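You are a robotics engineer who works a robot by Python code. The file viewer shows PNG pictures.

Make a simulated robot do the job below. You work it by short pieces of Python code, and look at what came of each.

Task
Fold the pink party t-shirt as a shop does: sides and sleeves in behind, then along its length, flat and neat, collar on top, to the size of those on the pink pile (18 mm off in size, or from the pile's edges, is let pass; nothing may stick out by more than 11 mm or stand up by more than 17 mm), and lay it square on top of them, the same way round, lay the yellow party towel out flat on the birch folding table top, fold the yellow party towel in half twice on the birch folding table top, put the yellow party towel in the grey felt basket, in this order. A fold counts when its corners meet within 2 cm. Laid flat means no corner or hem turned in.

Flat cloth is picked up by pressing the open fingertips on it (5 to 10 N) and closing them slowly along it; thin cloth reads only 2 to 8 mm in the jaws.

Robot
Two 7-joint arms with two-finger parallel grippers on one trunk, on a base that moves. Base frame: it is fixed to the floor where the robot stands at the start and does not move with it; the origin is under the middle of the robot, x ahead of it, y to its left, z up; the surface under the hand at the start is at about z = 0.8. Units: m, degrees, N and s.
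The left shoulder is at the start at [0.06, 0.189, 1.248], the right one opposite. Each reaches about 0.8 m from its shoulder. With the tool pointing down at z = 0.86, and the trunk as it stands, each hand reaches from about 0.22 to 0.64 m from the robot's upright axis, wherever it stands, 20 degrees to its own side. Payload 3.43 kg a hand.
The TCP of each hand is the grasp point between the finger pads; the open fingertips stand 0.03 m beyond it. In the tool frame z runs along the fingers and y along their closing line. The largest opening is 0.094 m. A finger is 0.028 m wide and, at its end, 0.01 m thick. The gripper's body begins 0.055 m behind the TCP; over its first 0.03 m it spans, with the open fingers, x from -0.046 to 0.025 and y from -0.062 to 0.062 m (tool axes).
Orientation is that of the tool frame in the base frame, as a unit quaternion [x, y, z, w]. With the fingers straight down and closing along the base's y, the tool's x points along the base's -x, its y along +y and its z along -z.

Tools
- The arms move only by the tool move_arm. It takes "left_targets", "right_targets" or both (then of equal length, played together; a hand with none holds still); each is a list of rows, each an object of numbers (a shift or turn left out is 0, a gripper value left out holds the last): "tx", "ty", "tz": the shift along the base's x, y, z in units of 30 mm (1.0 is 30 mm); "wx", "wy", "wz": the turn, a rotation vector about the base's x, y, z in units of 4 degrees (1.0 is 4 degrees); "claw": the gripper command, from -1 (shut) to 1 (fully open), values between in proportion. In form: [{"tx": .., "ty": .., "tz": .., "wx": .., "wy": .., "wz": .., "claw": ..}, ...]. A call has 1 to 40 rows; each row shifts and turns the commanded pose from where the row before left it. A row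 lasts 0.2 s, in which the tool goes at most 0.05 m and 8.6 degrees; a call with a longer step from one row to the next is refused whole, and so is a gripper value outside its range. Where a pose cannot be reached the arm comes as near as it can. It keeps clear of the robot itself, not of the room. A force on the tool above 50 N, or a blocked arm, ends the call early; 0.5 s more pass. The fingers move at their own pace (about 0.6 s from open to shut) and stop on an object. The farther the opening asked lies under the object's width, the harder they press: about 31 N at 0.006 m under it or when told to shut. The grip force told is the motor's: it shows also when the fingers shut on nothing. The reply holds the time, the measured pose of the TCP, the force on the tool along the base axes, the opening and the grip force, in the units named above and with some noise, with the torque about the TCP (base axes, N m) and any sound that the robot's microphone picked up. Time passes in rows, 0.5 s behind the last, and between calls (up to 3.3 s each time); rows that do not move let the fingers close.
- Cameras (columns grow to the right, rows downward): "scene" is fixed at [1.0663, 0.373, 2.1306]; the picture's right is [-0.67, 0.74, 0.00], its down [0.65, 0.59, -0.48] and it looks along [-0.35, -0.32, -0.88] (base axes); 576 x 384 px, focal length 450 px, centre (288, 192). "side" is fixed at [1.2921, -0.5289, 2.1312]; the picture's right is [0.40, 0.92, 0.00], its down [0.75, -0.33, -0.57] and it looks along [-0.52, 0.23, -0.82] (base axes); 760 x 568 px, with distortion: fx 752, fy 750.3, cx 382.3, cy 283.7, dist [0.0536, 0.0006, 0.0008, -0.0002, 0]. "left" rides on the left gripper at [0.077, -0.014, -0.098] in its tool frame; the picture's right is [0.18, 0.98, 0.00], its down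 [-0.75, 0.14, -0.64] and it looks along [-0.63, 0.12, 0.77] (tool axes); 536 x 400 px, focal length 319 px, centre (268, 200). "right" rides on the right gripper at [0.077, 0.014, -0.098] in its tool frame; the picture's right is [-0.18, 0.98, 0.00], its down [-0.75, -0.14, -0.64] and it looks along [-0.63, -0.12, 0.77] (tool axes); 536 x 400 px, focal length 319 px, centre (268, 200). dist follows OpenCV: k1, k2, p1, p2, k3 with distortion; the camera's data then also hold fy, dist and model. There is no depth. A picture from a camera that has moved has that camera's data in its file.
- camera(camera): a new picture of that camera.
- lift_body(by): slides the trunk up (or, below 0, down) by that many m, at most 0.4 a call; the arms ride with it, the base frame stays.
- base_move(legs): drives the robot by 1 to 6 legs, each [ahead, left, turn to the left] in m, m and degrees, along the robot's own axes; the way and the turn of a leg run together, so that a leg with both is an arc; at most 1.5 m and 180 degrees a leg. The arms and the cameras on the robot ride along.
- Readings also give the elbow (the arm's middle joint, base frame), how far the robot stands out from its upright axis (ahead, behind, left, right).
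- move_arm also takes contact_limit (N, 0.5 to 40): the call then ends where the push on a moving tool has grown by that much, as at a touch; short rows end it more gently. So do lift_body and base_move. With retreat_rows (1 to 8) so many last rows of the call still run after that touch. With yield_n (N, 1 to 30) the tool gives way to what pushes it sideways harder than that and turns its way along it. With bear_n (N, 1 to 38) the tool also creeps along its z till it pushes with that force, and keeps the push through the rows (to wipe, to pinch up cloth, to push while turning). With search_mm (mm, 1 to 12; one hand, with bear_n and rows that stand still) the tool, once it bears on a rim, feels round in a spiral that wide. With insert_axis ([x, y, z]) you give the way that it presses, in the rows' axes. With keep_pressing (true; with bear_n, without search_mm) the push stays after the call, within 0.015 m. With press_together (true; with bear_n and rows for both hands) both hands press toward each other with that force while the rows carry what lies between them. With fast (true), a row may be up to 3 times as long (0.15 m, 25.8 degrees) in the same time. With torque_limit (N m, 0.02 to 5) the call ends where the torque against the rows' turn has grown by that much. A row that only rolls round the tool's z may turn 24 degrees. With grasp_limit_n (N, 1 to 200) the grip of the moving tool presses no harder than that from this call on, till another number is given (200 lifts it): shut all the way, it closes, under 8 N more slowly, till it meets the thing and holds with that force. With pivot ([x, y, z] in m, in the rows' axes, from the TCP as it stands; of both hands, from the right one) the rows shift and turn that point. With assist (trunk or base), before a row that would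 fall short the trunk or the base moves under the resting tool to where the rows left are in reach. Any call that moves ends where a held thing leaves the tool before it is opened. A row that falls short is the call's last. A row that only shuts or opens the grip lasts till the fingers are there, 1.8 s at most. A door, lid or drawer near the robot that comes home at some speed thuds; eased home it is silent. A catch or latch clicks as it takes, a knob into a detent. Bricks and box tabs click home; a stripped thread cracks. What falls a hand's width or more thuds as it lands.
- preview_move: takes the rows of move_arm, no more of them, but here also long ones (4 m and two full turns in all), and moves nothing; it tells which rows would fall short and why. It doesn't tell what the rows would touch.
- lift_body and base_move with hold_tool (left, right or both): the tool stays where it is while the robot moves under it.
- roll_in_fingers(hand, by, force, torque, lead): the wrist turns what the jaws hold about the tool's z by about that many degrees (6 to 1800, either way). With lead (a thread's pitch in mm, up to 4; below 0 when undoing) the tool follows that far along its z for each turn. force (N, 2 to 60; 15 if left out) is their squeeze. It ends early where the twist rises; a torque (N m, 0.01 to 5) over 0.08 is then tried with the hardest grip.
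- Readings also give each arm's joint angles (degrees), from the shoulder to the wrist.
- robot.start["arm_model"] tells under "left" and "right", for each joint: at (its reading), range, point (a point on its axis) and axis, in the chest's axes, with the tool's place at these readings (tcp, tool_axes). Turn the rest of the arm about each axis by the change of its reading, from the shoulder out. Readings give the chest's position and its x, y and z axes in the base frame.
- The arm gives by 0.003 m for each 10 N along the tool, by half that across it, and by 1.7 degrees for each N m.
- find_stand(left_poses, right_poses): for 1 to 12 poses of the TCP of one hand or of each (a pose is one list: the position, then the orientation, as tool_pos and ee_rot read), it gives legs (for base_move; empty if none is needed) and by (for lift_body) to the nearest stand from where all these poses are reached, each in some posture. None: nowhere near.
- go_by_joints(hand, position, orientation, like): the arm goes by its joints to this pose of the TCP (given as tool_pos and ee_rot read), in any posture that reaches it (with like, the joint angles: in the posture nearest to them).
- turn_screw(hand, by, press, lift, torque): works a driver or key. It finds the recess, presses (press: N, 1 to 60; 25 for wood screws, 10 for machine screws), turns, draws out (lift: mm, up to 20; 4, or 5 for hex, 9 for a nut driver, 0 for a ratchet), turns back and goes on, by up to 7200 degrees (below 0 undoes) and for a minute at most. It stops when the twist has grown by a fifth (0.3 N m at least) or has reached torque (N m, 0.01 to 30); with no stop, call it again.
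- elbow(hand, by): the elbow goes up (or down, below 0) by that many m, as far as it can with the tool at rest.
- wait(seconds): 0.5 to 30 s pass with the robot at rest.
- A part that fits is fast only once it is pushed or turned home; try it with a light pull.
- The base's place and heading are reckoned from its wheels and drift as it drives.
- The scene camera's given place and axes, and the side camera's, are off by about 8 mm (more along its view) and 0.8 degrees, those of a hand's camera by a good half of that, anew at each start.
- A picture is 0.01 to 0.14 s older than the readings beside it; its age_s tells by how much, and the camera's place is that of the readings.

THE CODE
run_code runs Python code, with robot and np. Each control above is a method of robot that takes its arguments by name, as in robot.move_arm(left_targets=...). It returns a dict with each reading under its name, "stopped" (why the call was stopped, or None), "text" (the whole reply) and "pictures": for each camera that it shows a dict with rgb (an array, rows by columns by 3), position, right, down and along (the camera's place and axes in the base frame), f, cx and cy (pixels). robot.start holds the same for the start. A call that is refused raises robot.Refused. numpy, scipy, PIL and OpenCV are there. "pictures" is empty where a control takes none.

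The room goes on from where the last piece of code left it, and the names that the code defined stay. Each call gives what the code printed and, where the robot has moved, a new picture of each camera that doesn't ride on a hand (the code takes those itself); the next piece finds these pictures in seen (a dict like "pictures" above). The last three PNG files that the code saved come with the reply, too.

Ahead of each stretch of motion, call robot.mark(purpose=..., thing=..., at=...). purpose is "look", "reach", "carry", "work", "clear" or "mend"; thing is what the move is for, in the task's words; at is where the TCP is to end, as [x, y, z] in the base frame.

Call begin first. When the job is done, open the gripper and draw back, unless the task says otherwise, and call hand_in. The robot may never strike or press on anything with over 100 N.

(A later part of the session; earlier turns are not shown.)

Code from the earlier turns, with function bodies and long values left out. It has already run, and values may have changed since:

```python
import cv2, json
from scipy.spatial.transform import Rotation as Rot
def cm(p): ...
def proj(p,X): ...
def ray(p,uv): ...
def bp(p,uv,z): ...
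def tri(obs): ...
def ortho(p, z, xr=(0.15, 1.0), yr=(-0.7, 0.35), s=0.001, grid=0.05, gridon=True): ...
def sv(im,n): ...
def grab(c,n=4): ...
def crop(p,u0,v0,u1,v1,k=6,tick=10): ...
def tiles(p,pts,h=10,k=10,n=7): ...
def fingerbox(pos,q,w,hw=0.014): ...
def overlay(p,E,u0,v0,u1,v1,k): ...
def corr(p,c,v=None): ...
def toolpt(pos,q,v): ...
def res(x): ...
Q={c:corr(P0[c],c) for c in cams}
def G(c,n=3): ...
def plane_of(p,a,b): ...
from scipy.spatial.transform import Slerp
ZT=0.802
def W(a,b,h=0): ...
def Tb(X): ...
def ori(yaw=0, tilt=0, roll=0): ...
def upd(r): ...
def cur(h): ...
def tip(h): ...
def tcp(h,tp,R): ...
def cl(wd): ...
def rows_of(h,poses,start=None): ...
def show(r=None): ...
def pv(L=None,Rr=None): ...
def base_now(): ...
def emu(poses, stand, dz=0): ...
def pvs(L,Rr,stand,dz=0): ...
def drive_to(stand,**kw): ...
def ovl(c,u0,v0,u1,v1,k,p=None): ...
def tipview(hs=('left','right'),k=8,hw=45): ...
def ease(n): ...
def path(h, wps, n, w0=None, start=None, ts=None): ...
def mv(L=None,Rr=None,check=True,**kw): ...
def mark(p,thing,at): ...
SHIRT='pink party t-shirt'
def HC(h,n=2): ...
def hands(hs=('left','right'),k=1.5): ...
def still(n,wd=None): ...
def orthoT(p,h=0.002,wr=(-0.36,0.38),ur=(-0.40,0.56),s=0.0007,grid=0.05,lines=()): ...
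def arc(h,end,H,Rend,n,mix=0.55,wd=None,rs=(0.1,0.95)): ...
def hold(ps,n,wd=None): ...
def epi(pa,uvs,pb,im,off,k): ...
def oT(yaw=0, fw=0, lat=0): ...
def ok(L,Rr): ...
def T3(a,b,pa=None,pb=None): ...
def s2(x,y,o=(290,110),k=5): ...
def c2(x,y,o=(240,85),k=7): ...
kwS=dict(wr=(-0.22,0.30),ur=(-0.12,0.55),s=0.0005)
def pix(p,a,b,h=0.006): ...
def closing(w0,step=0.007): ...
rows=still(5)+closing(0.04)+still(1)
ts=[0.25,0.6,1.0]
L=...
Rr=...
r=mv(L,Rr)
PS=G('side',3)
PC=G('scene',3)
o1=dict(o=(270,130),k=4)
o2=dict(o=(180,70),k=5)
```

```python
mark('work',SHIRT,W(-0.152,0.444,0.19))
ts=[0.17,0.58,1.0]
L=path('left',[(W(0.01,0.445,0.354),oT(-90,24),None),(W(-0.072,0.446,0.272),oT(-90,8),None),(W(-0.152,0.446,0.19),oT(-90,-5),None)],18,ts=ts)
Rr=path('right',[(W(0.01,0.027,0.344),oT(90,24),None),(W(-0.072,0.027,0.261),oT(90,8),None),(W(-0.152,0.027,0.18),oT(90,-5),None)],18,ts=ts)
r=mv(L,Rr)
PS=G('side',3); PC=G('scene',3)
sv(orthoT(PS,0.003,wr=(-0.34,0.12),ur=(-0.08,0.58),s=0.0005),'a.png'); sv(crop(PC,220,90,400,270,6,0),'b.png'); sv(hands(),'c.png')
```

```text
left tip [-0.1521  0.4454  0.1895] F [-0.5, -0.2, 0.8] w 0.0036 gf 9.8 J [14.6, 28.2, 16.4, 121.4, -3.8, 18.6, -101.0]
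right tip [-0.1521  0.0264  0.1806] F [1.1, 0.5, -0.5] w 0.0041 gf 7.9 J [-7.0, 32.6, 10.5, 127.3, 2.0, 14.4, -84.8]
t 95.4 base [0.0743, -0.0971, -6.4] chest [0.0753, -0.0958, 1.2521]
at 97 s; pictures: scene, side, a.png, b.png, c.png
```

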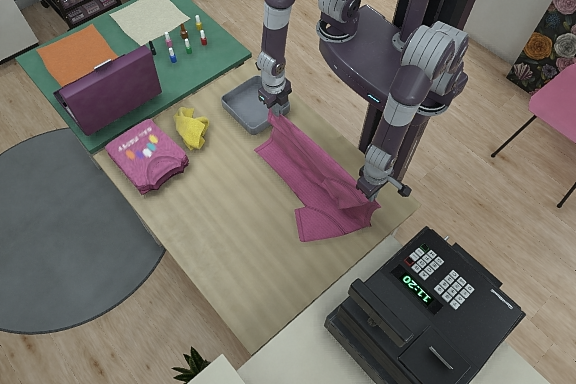

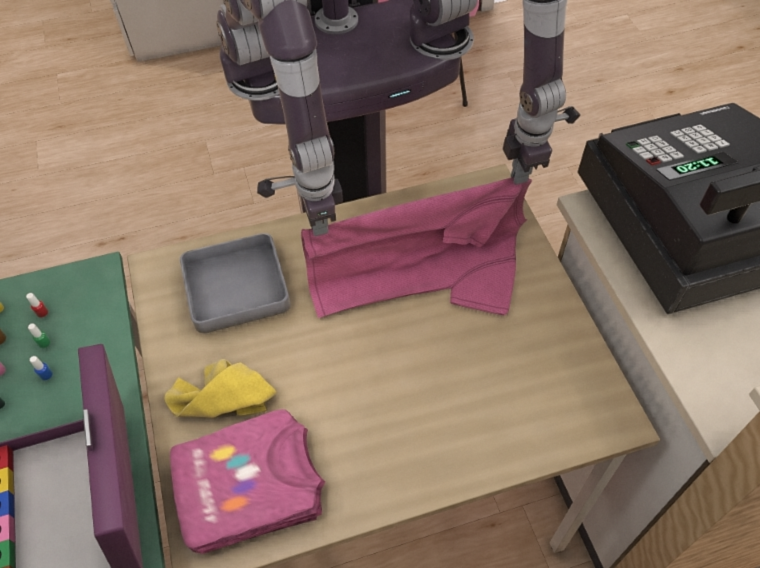

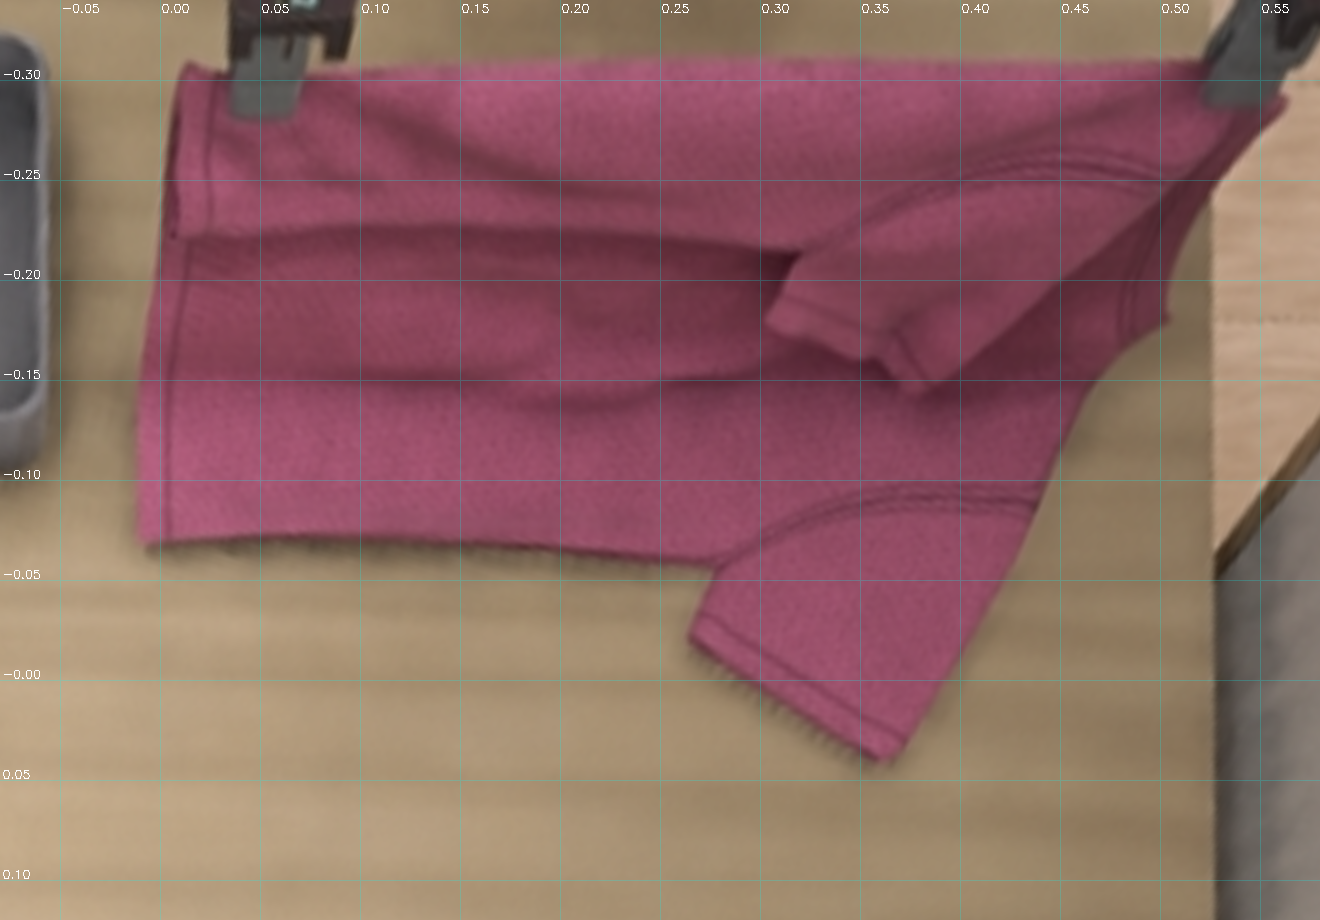

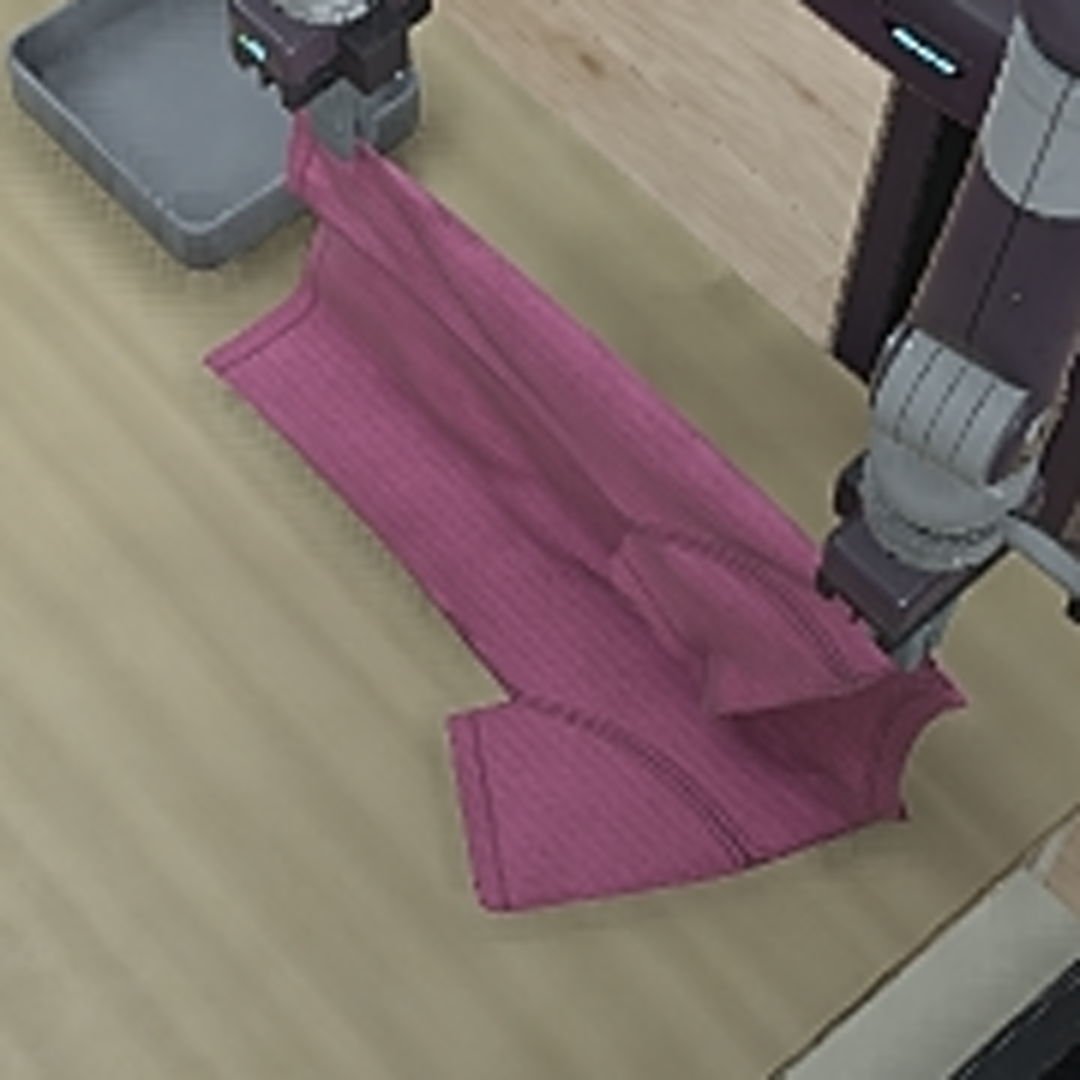

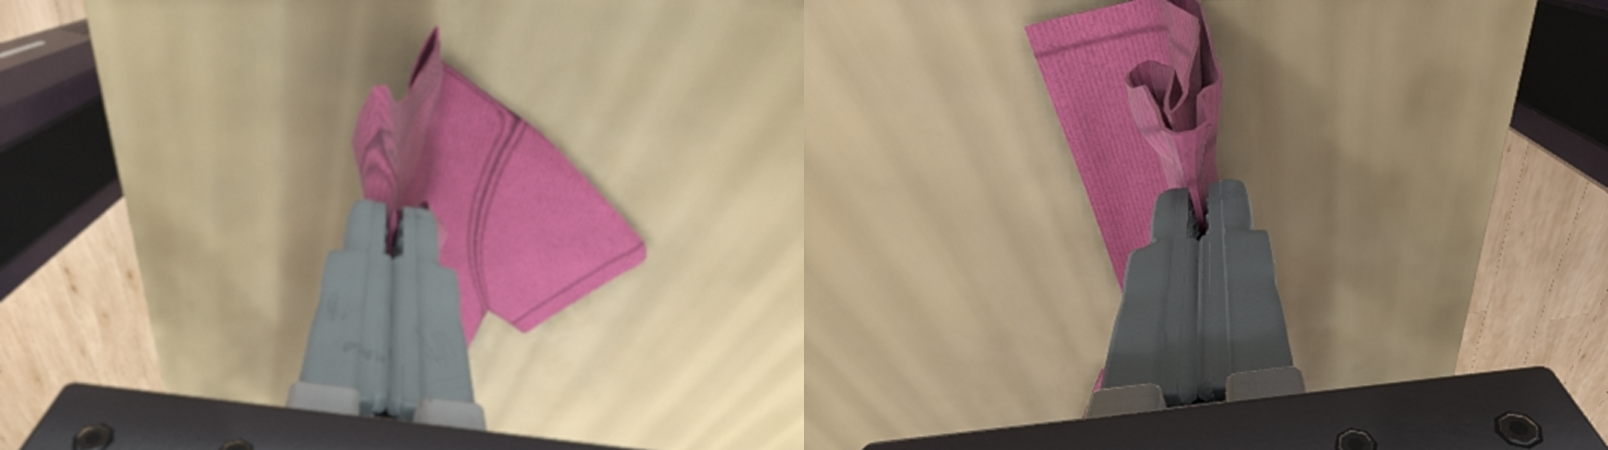

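```python
mark('work',SHIRT,W(0.044,0.444,0.02))
ts=[0.2,0.48,0.77,1.0]
L=path('left',[(W(-0.10,0.446,0.184),oT(-90,-8),None),(W(-0.042,0.445,0.14),oT(-90,-8),None),(W(0.01,0.445,0.077),oT(-90,-7),None),(W(0.043,0.445,0.021),oT(-90,-5),None)],18,ts=ts)
Rr=path('right',[(W(-0.102,0.027,0.174),oT(90,-8),None),(W(-0.046,0.027,0.131),oT(90,-8),None),(W(0.004,0.027,0.07),oT(90,-7),None),(W(0.036,0.027,0.014),oT(90,-5),None)],18,ts=ts)
r=mv(L,Rr)
PS=G('side',3); PC=G('scene',3)
kwT=dict(wr=(-0.18,0.12),ur=(-0.06,0.54),s=0.0004,grid=0.02)
sv(np.vstack([orthoT(PS,0.008,**kwT),orthoT(PC,0.008,**kwT)]),'a.png'); sv(hands(),'c.png')
```

```text
left tip [0.043  0.4456 0.0205] F [-0.8, 0.3, 0.9] w 0.0036 gf 9.6 J [8.9, 80.6, 3.8, 60.3, -1.4, 40.6, -97.9]
right tip [0.0364 0.0276 0.0137] F [0.9, 0.5, -0.2] w 0.0041 gf 7.8 J [-4.3, 81.0, 0.6, 67.5, 0.9, 36.0, -86.8]
t 100.7 base [0.0743, -0.0971, -6.4] chest [0.077, -0.0961, 1.2519]
at 101 s; pictures: scene, side, a.png, c.png
```

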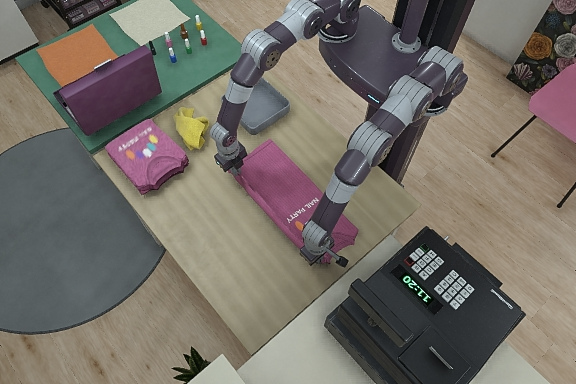

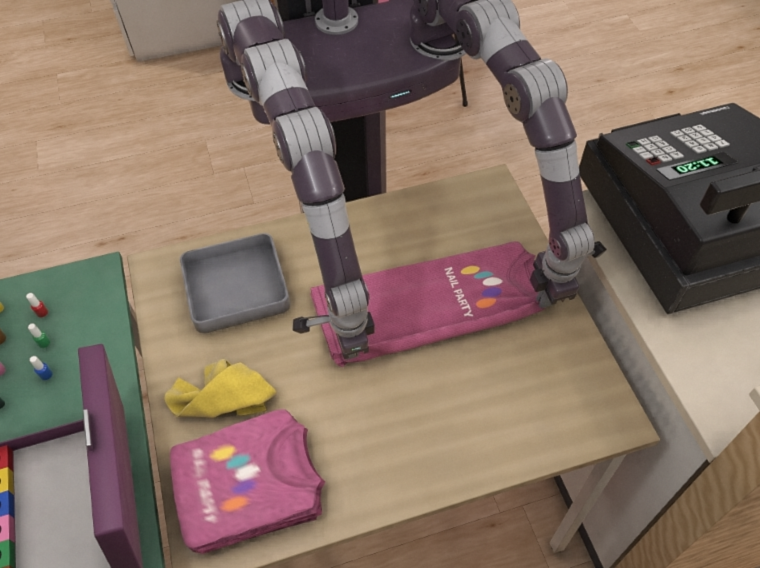

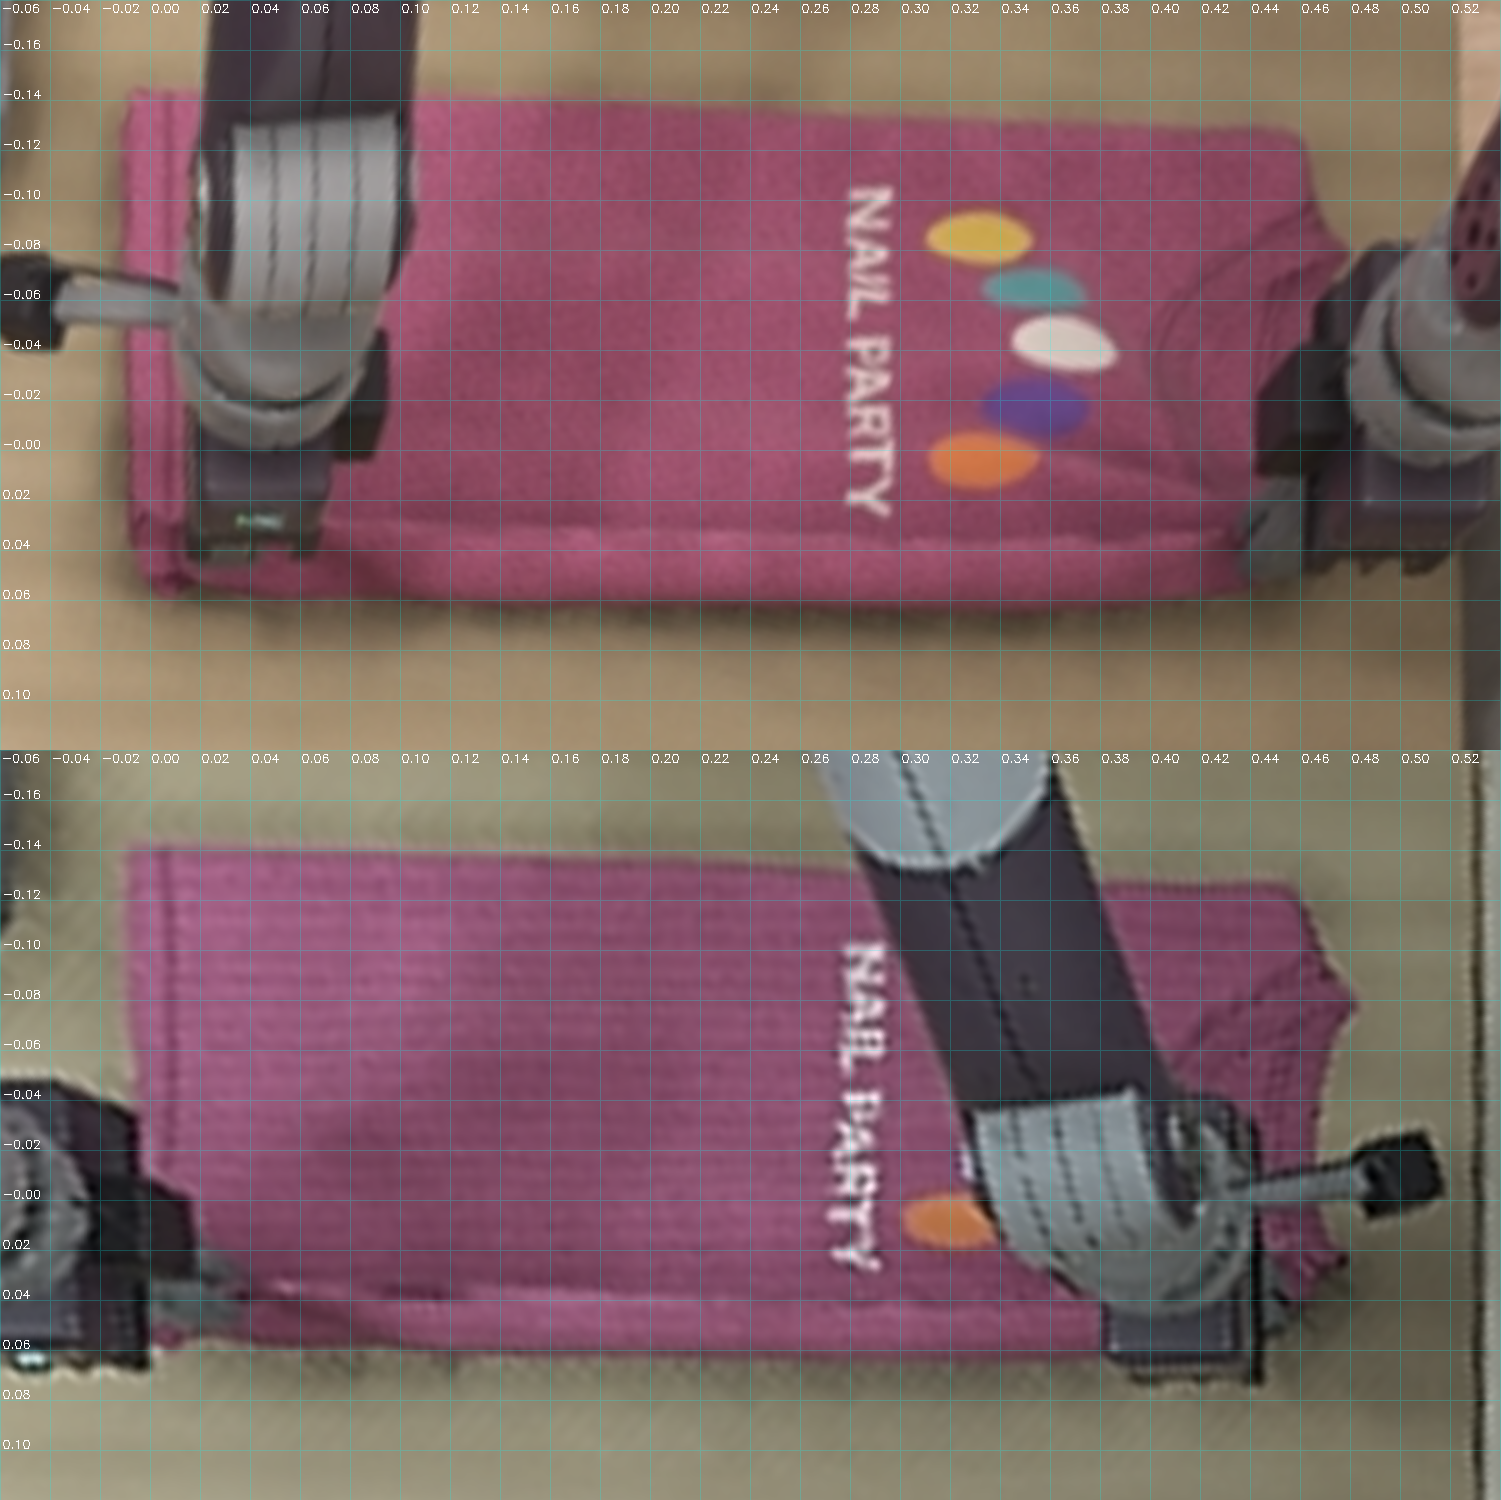

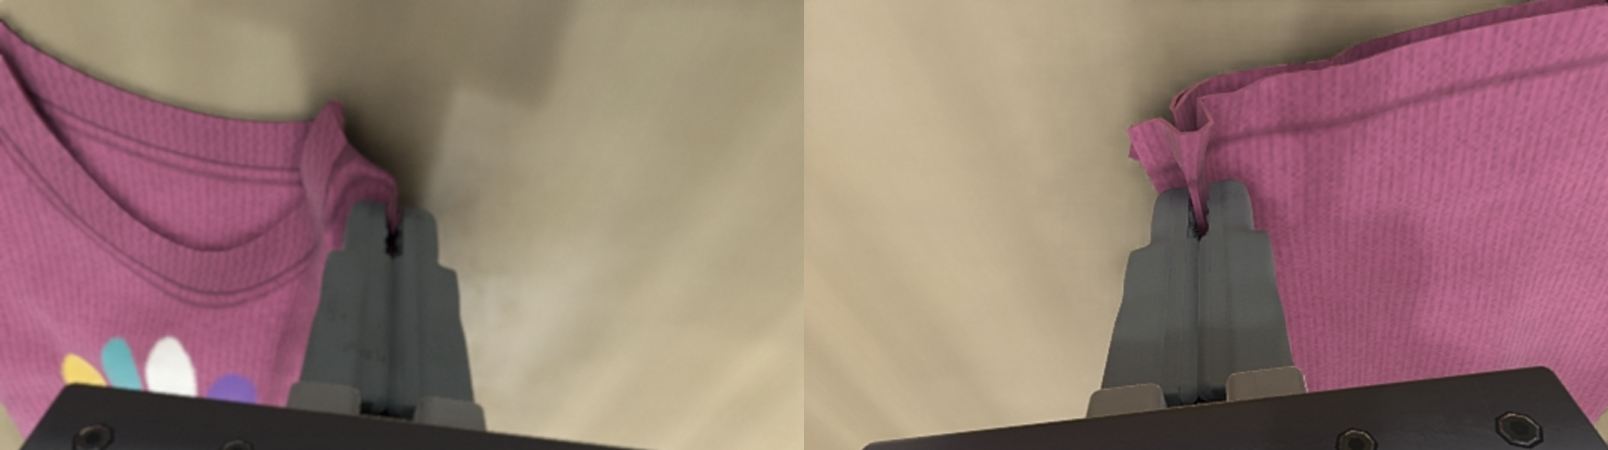

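```python
mark('clear',SHIRT,W(0.07,0.42,0.11))
pL=[(W(0.049,0.4455,0.02),oT(-90,-4),0.014),(W(0.058,0.4455,0.02),oT(-90,-2),0.028)]
pR=[(W(0.042,0.0275,0.014),oT(90,-4),0.014),(W(0.051,0.0275,0.014),oT(90,-2),0.028)]
L=pL+path('left',[(W(0.072,0.4455,0.03),oT(-90,2),0.03),(W(0.075,0.44,0.075),oT(-84,5),0.04),(W(0.06,0.42,0.125),oT(-65,5),0.05)],9,start=pL[-1],w0=0.028)
Rr=pR+path('right',[(W(0.066,0.0275,0.024),oT(90,2),0.03),(W(0.068,0.03,0.07),oT(84,4),0.04),(W(0.03,0.04,0.125),oT(65,4),0.05)],9,start=pR[-1],w0=0.028)
r=mv(L,Rr)
PS=G('side',3); PC=G('scene',3)
sv(np.vstack([orthoT(PS,0.008,**kwT),orthoT(PC,0.008,**kwT)]),'a.png'); sv(hands(),'c.png')
```

```text
left tip [0.0601 0.4197 0.125 ] F [-0.4, 0.5, 1.1] w 0.0503 gf 0.2 J [6.2, 57.8, 8.7, 79.6, 0.7, 28.6, -71.7]
right tip [0.0303 0.0397 0.1251] F [0.8, -0.1, 0.0] w 0.0497 gf 0.1 J [-6.4, 55.6, 5.9, 91.0, -1.6, 23.0, -56.7]
t 103.5 base [0.0743, -0.0971, -6.4] chest [0.0766, -0.0961, 1.2519]
at 104 s; pictures: scene, side, a.png, c.png
```

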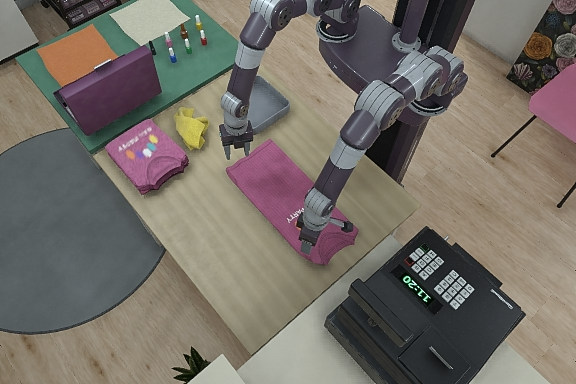

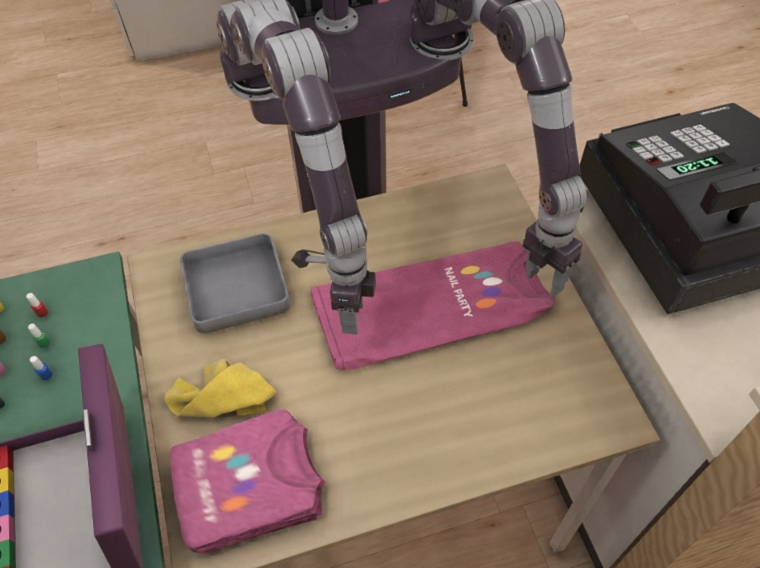

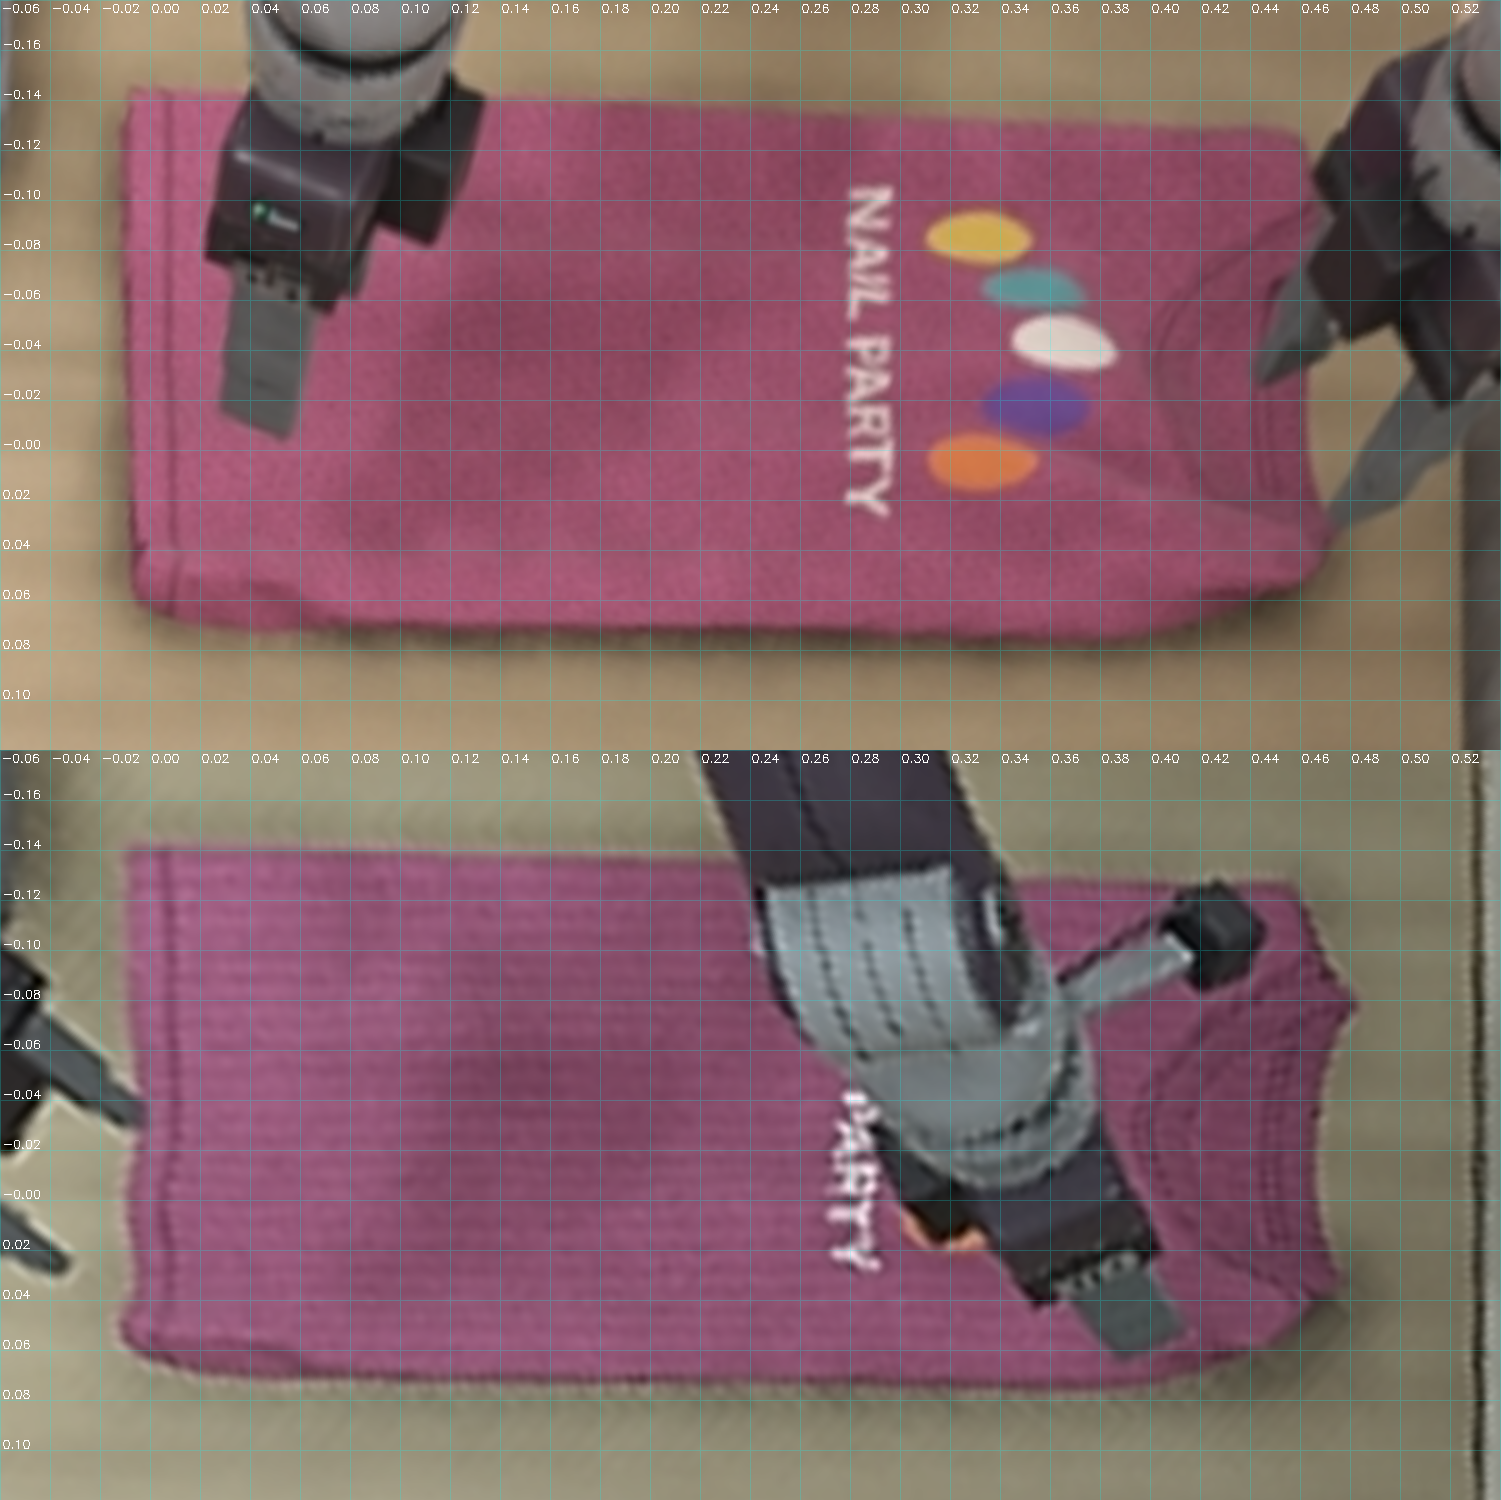

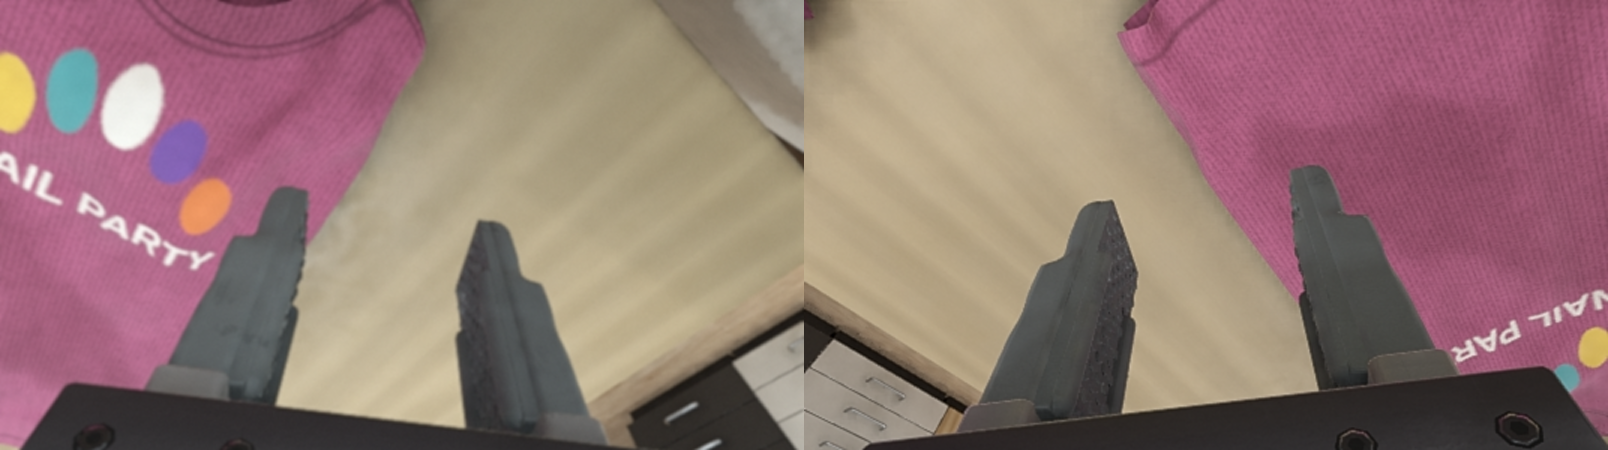

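```python
print('lid near',T3((207/2,689/2),(447/3,143/3),Q['side'],Q['scene']),T3((157/2,697/2),(432/3,135/3),Q['side'],Q['scene']))
print('lid far',T3((245/2,1060/2),(197/3,303/3),Q['side'],Q['scene']),T3((190/2,1067/2),(172/3,275/3),Q['side'],Q['scene']))
print('green corner',T3((240/2,505/2),(755/3,160/3),Q['side'],Q['scene']))
print('table right edge',np.round([Tb(a) for a in bp(Q['side'],[(128,255),(150,400),(170,560)],ZT)],3))
kwP=dict(wr=(0.10,0.42),ur=(-0.42,-0.04),s=0.0004,grid=0.02)
sv(np.hstack([orthoT(Q['side'],0.05,**kwP),orthoT(Q['scene'],0.05,**kwP)]),'a.png')
```

```text
lid near (array([ 0.055, -0.37 ,  0.295]), 0.0047) (array([ 0.05 , -0.408,  0.285]), 0.0015)
lid far (array([ 0.355, -0.374,  0.27 ]), 0.0015) (array([ 0.357, -0.405,  0.29 ]), 0.0028)
green corner (array([-0.356, -0.381,  0.013]), 0.001)
table right edge [[-0.357 -0.368  0.   ]
 [ 0.012 -0.367  0.   ]
 [ 0.323 -0.37   0.   ]]
at 104 s; pictures: a.png
```

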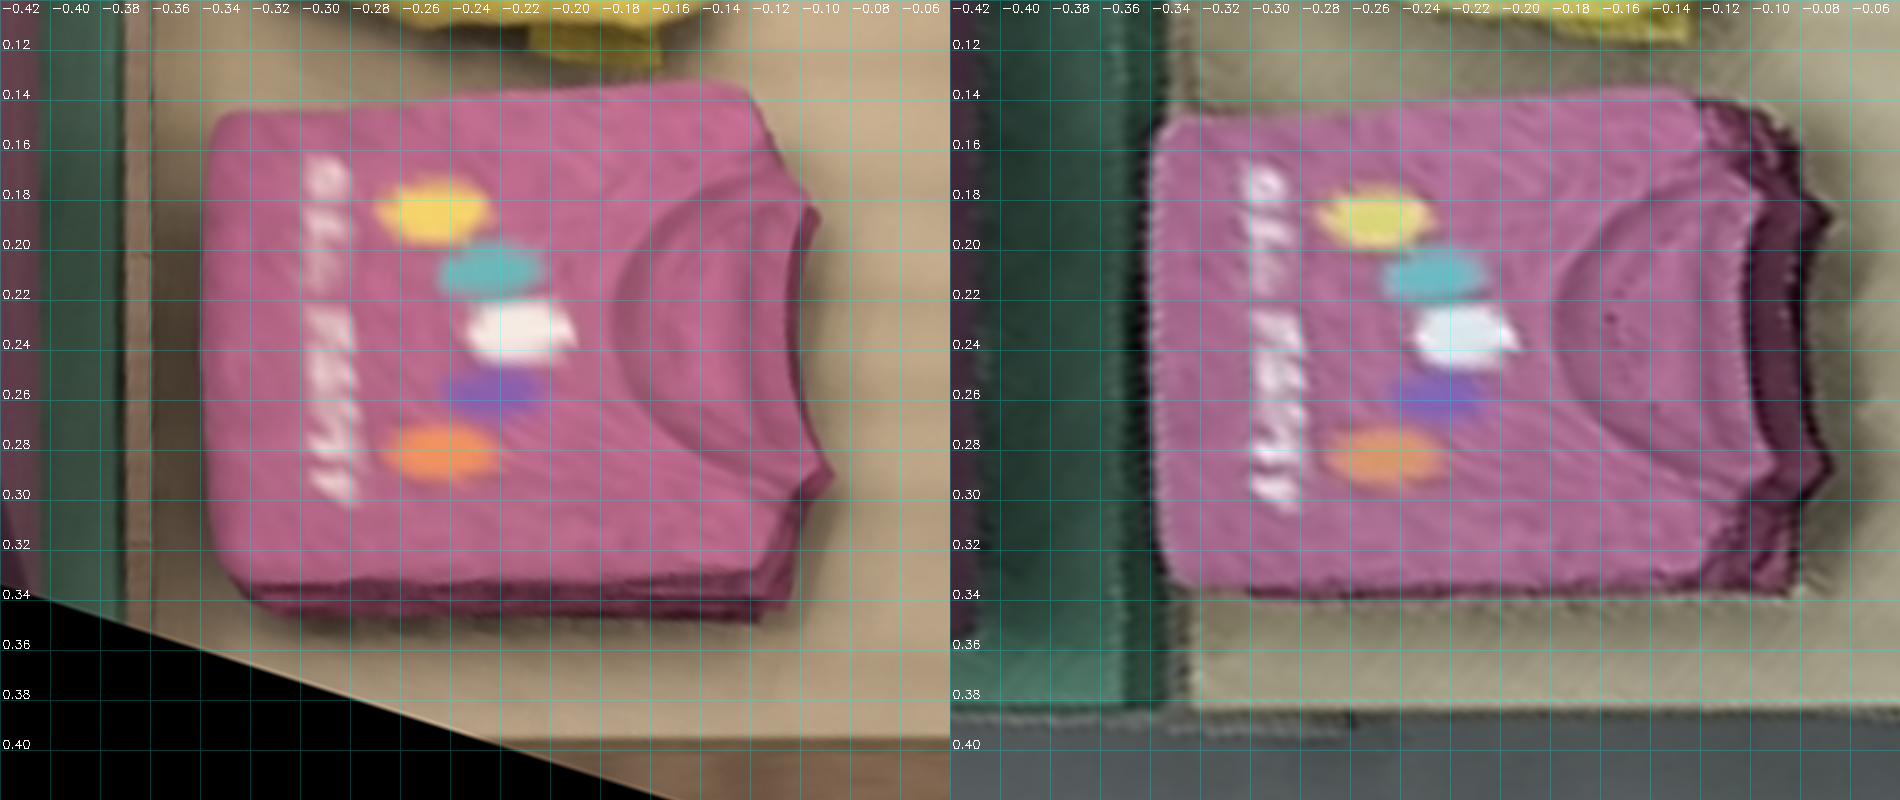

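```python
print('lid bottom',T3((252/2,810/2),(485/3,275/3),Q['side'],Q['scene']))
for uv in [(485/3,275/3),(265/3,407/3)]:
    print([np.round(Tb(bp(Q['scene'],uv,ZT+hh)[0]),3).tolist() for hh in (0.05,0.08,0.11)])
import re
def short(t): return re.sub(r'; (no clear|it does|with assist)[^\n]*',')',t).replace('\n',' | ')
def trial(stand,dz,fwF,fwN,lat,yawF=0):
    L0=[(W(0.06,0.30,0.10),oT(yawF/2-20),0.05),(W(0.053,0.227,0.06),oT(yawF),0.05),(W(0.053,0.227,0.005),oT(yawF),0.0),(W(0.053,0.227,0.30),oT(yawF,fwF+5),None)]
    R0_=[(W(-0.08,0.12,0.10),oT(20),0.05),(W(-0.115,0.227,0.06),oT(0),0.05),(W(-0.115,0.227,0.005),oT(0),0.0),(W(-0.115,0.227,0.30),oT(0,fwN+5),None)]
    L=[(W(0.316,-0.07,0.30),oT(yawF,fwF+10,0),None),(W(0.316,-0.2,0.19),oT(yawF,fwF+5,lat/2),None),(W(0.318,-0.318,0.072),oT(yawF,fwF,lat),None)]
    Rr=[(W(0.150,-0.07,0.30),oT(0,fwN+10,0),None),(W(0.152,-0.2,0.19),oT(0,fwN+5,lat/2),None),(W(0.154,-0.318,0.072),oT(0,fwN,lat),None)]
    return short(pv(L0+emu(L,stand,dz),R0_+emu(Rr,stand,dz))['text'])
for st,dz,a,b,c in [((-0.325,-0.06,-20),-0.05,15,20,-25),((-0.325,-0.06,-20),0,20,25,-25),((-0.305,-0.075,-10),-0.05,15,20,-25),((-0.305,-0.075,-10),0,25,30,-20)]:
    print(st,dz,a,b,c,trial(st,dz,a,b,c))
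```

```text
lid bottom (array([ 0.051, -0.395,  0.072]), 0.0014)
[[0.045, -0.414, 0.05], [0.055, -0.387, 0.08], [0.064, -0.359, 0.11]]
[[0.352, -0.411, 0.05], [0.354, -0.384, 0.08], [0.356, -0.357, 0.11]]
(-0.325, -0.06, -20) -0.05 15 20 -25 left hand would fall short: row 3 (row 3: the arm would meet the other arm; short by 0.05 m and 0.0 degrees; another posture of the arm reaches the last pose)
(-0.325, -0.06, -20) 0 20 25 -25 left hand would fall short: row 3 (row 3: the arm would meet the other arm; short by 0.05 m and 0.0 degrees; another posture of the arm reaches the last pose)
(-0.305, -0.075, -10) -0.05 15 20 -25 left hand would fall short: row 3 (row 3: the arm would meet the other arm; short by 0.05 m and 0.0 degrees; another posture of the arm reaches the last pose)
(-0.305, -0.075, -10) 0 25 30 -20 left hand would fall short: row 3 (row 3: the arm would meet the other arm; short by 0.05 m and 0.0 degrees; the last pose is in reach with the trunk moved by -0.3 m)
at 104 s; pictures: scene, side
```

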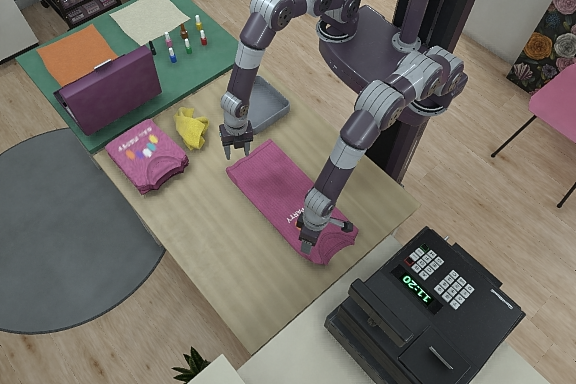

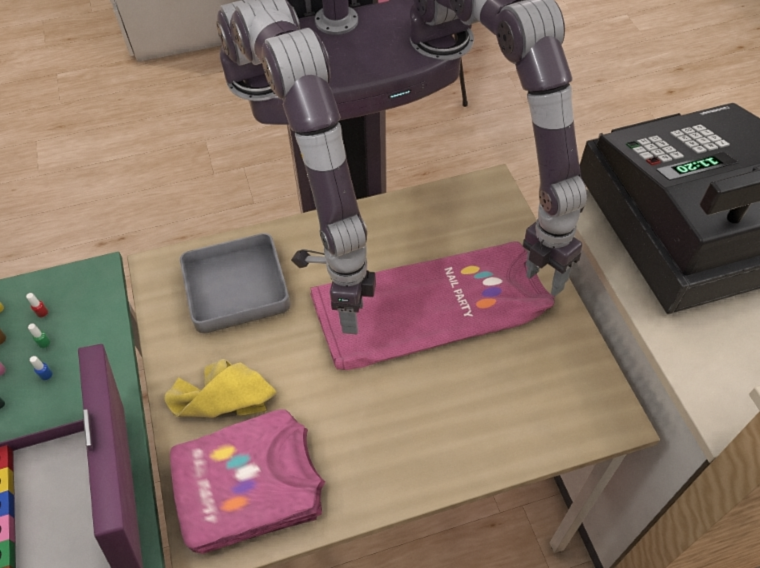

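```python
def approach(fwF,fwN,latF=0,latN=0,yawF=0,yawN=0,wF=0.053,wN=-0.115,n=16):
    L=path('left',[(W(wF,0.26,0.075),oT(yawF-8,fwF,latF),0.05),(W(wF,0.227,0.035),oT(yawF,fwF,latF),0.05),(W(wF,0.227,0.006),oT(yawF,fwF,latF),0.05)],n,ts=[0.7,0.88,1])
    Rr=path('right',[(W(wN,0.195,0.075),oT(yawN+8,fwN,latN),0.05),(W(wN,0.227,0.035),oT(yawN,fwN,latN),0.05),(W(wN,0.227,0.0),oT(yawN,fwN,latN),0.05)],n,ts=[0.7,0.88,1])
    return L,Rr
for a,b in [(0,0),(0,4),(4,8),(0,8),(-4,4)]:
    print(a,b,short(pv(*approach(a,b))['text']))
def trial2(stand,dz,fwF,fwN,lat,latN=None,pa=(0,5)):
    latN=lat if latN is None else latN
    L0,R0_=approach(*pa,n=12)
    for hh in (0.05,0.1,0.2,0.3):
        L0.append((W(0.053,0.227,hh),oT(0,pa[0]+hh*60),None)); R0_.append((W(-0.115,0.227,hh),oT(0,pa[1]+hh*60),None))
    L=[];Rr=[]
    for s in np.linspace(0,1,8):
        uu=-0.07-0.248*s; hh=0.30-0.228*s
        L.append((W(0.316,uu,hh),oT(0,fwF+8*(1-s),lat*s),None)); Rr.append((W(0.15,uu,hh),oT(0,fwN+8*(1-s),latN*s),None))
    L=emu(L,stand,dz);Rr=emu(Rr,stand,dz)
    def link(a,b,n=5): return [(a[0]+(b[0]-a[0])*t,Slerp([0,1],Rot.concatenate([a[1],b[1]]))(t),None) for t in np.arange(1,n)/n]
    return short(pv(L0+link(L0[-1],L[0])+L,R0_+link(R0_[-1],Rr[0])+Rr)['text'])
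for st,dz,a,b,c in [((-0.325,-0.06,-20),-0.05,15,20,-25),((-0.325,-0.06,-20),0,20,25,-25),((-0.305,-0.075,-10),-0.05,15,20,-25),((-0.305,-0.075,-10),0,25,30,-20),((-0.325,-0.06,-20),-0.08,10,15,-25),((-0.325,-0.06,-20),-0.08,18,22,-15)]:
    print(st,dz,a,b,c,trial2(st,dz,a,b,c))
```

```text
0 0 left hand would fall short: row 13 (row 13: the arm would meet the other arm; short by 0.009 m and 2.0 degrees; another posture of the arm reaches the last pose)
0 4 left hand would fall short: row 13 (row 13: the arm would meet the other arm; short by 0.012 m and 2.0 degrees; another posture of the arm reaches the last pose)
4 8 every row is in reach
0 8 every row is in reach
-4 4 left hand would fall short: row 13 (row 13: the arm would meet the other arm; short by 0.012 m and 2.0 degrees; another posture of the arm reaches the last pose)
(-0.325, -0.06, -20) -0.05 15 20 -25 left hand would fall short: row 10, 11 (row 10: the arm would meet the other arm; short by 0.008 m and 1.0 degrees; another posture of the arm reaches the last pose)
(-0.325, -0.06, -20) 0 20 25 -25 left hand would fall short: row 10, 11 (row 10: the arm would meet the other arm; short by 0.008 m and 1.0 degrees; another posture of the arm reaches the last pose)
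(-0.305, -0.075, -10) -0.05 15 20 -25 left hand would fall short: row 10, 11 (row 10: the arm would meet the other arm; short by 0.008 m and 1.0 degrees; another posture of the arm reaches the last pose)
(-0.305, -0.075, -10) 0 25 30 -20 left hand would fall short: row 10, 11 (row 10: the arm would meet the other arm; short by 0.008 m and 1.0 degrees; the last pose is in reach with the trunk moved by -0.35 m)
(-0.325, -0.06, -20) -0.08 10 15 -25 left hand would fall short: row 10, 11 (row 10: the arm would meet the other arm; short by 0.008 m and 1.0 degrees; another posture of the arm reaches the last pose)
(-0.325, -0.06, -20) -0.08 18 22 -15 left hand would fall short: row 10, 11 (row 10: the arm would meet the other arm; short by 0.008 m and 1.0 degrees; another posture of the arm reaches the last pose)
at 104 s; pictures: scene, side
```

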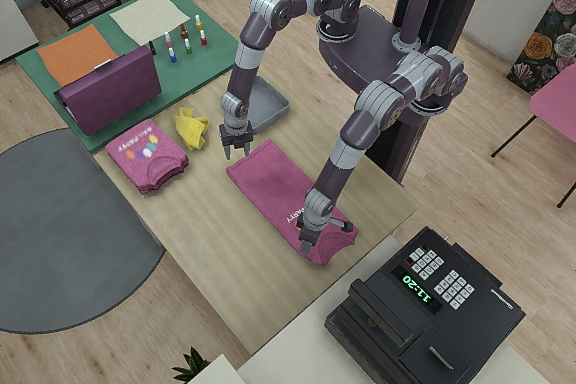

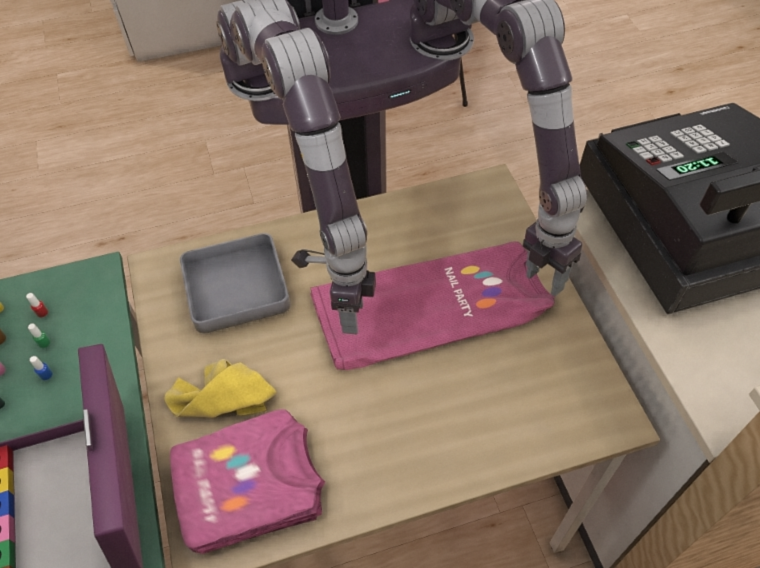

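```python
def isect(s1,s2,z=0.8):
    n1,t1=plane_of(Q['side'],*s1);n2,t2=plane_of(Q['scene'],*s2)
    return np.round(np.linalg.solve(np.array([n1[:2],n2[:2]]),[n1@t1-n1[2]*z,n2@t2-n2[2]*z]),3)
sv(np.hstack([crop(Q['side'],295,80,415,215,6,10),cv2.resize(crop(Q['scene'],365,85,465,197,7,10),(723,810))]),'a.png')
for s2_ in [((428.5,130),(403.5,184)),((437,130),(411,190)),((444,130),(416,192))]:
    print(isect(((396,90),(395,188)),s2_),isect(((400,90),(399.5,188)),s2_))
for st,dz,a,b,c in [((-0.34,-0.055,-20),-0.08,12,16,-25),((-0.34,-0.055,-20),-0.08,16,20,-22),((-0.34,-0.055,-20),-0.04,16,20,-25),((-0.34,-0.055,-20),0,20,24,-25),((-0.36,-0.05,-28),-0.06,14,18,-25)]:
    print(st,dz,a,b,c,trial2(st,dz,a,b,c,pa=(4,8)))
```

```text
[-0.038  0.075] [-0.023  0.079]
[-0.078  0.093] [-0.062  0.097]
[-0.112  0.109] [-0.096  0.113]
(-0.34, -0.055, -20) -0.08 12 16 -25 every row is in reach
(-0.34, -0.055, -20) -0.08 16 20 -22 every row is in reach
(-0.34, -0.055, -20) -0.04 16 20 -25 every row is in reach
(-0.34, -0.055, -20) 0 20 24 -25 every row is in reach
(-0.36, -0.05, -28) -0.06 14 18 -25 every row is in reach
at 104 s; pictures: scene, side, a.png
```

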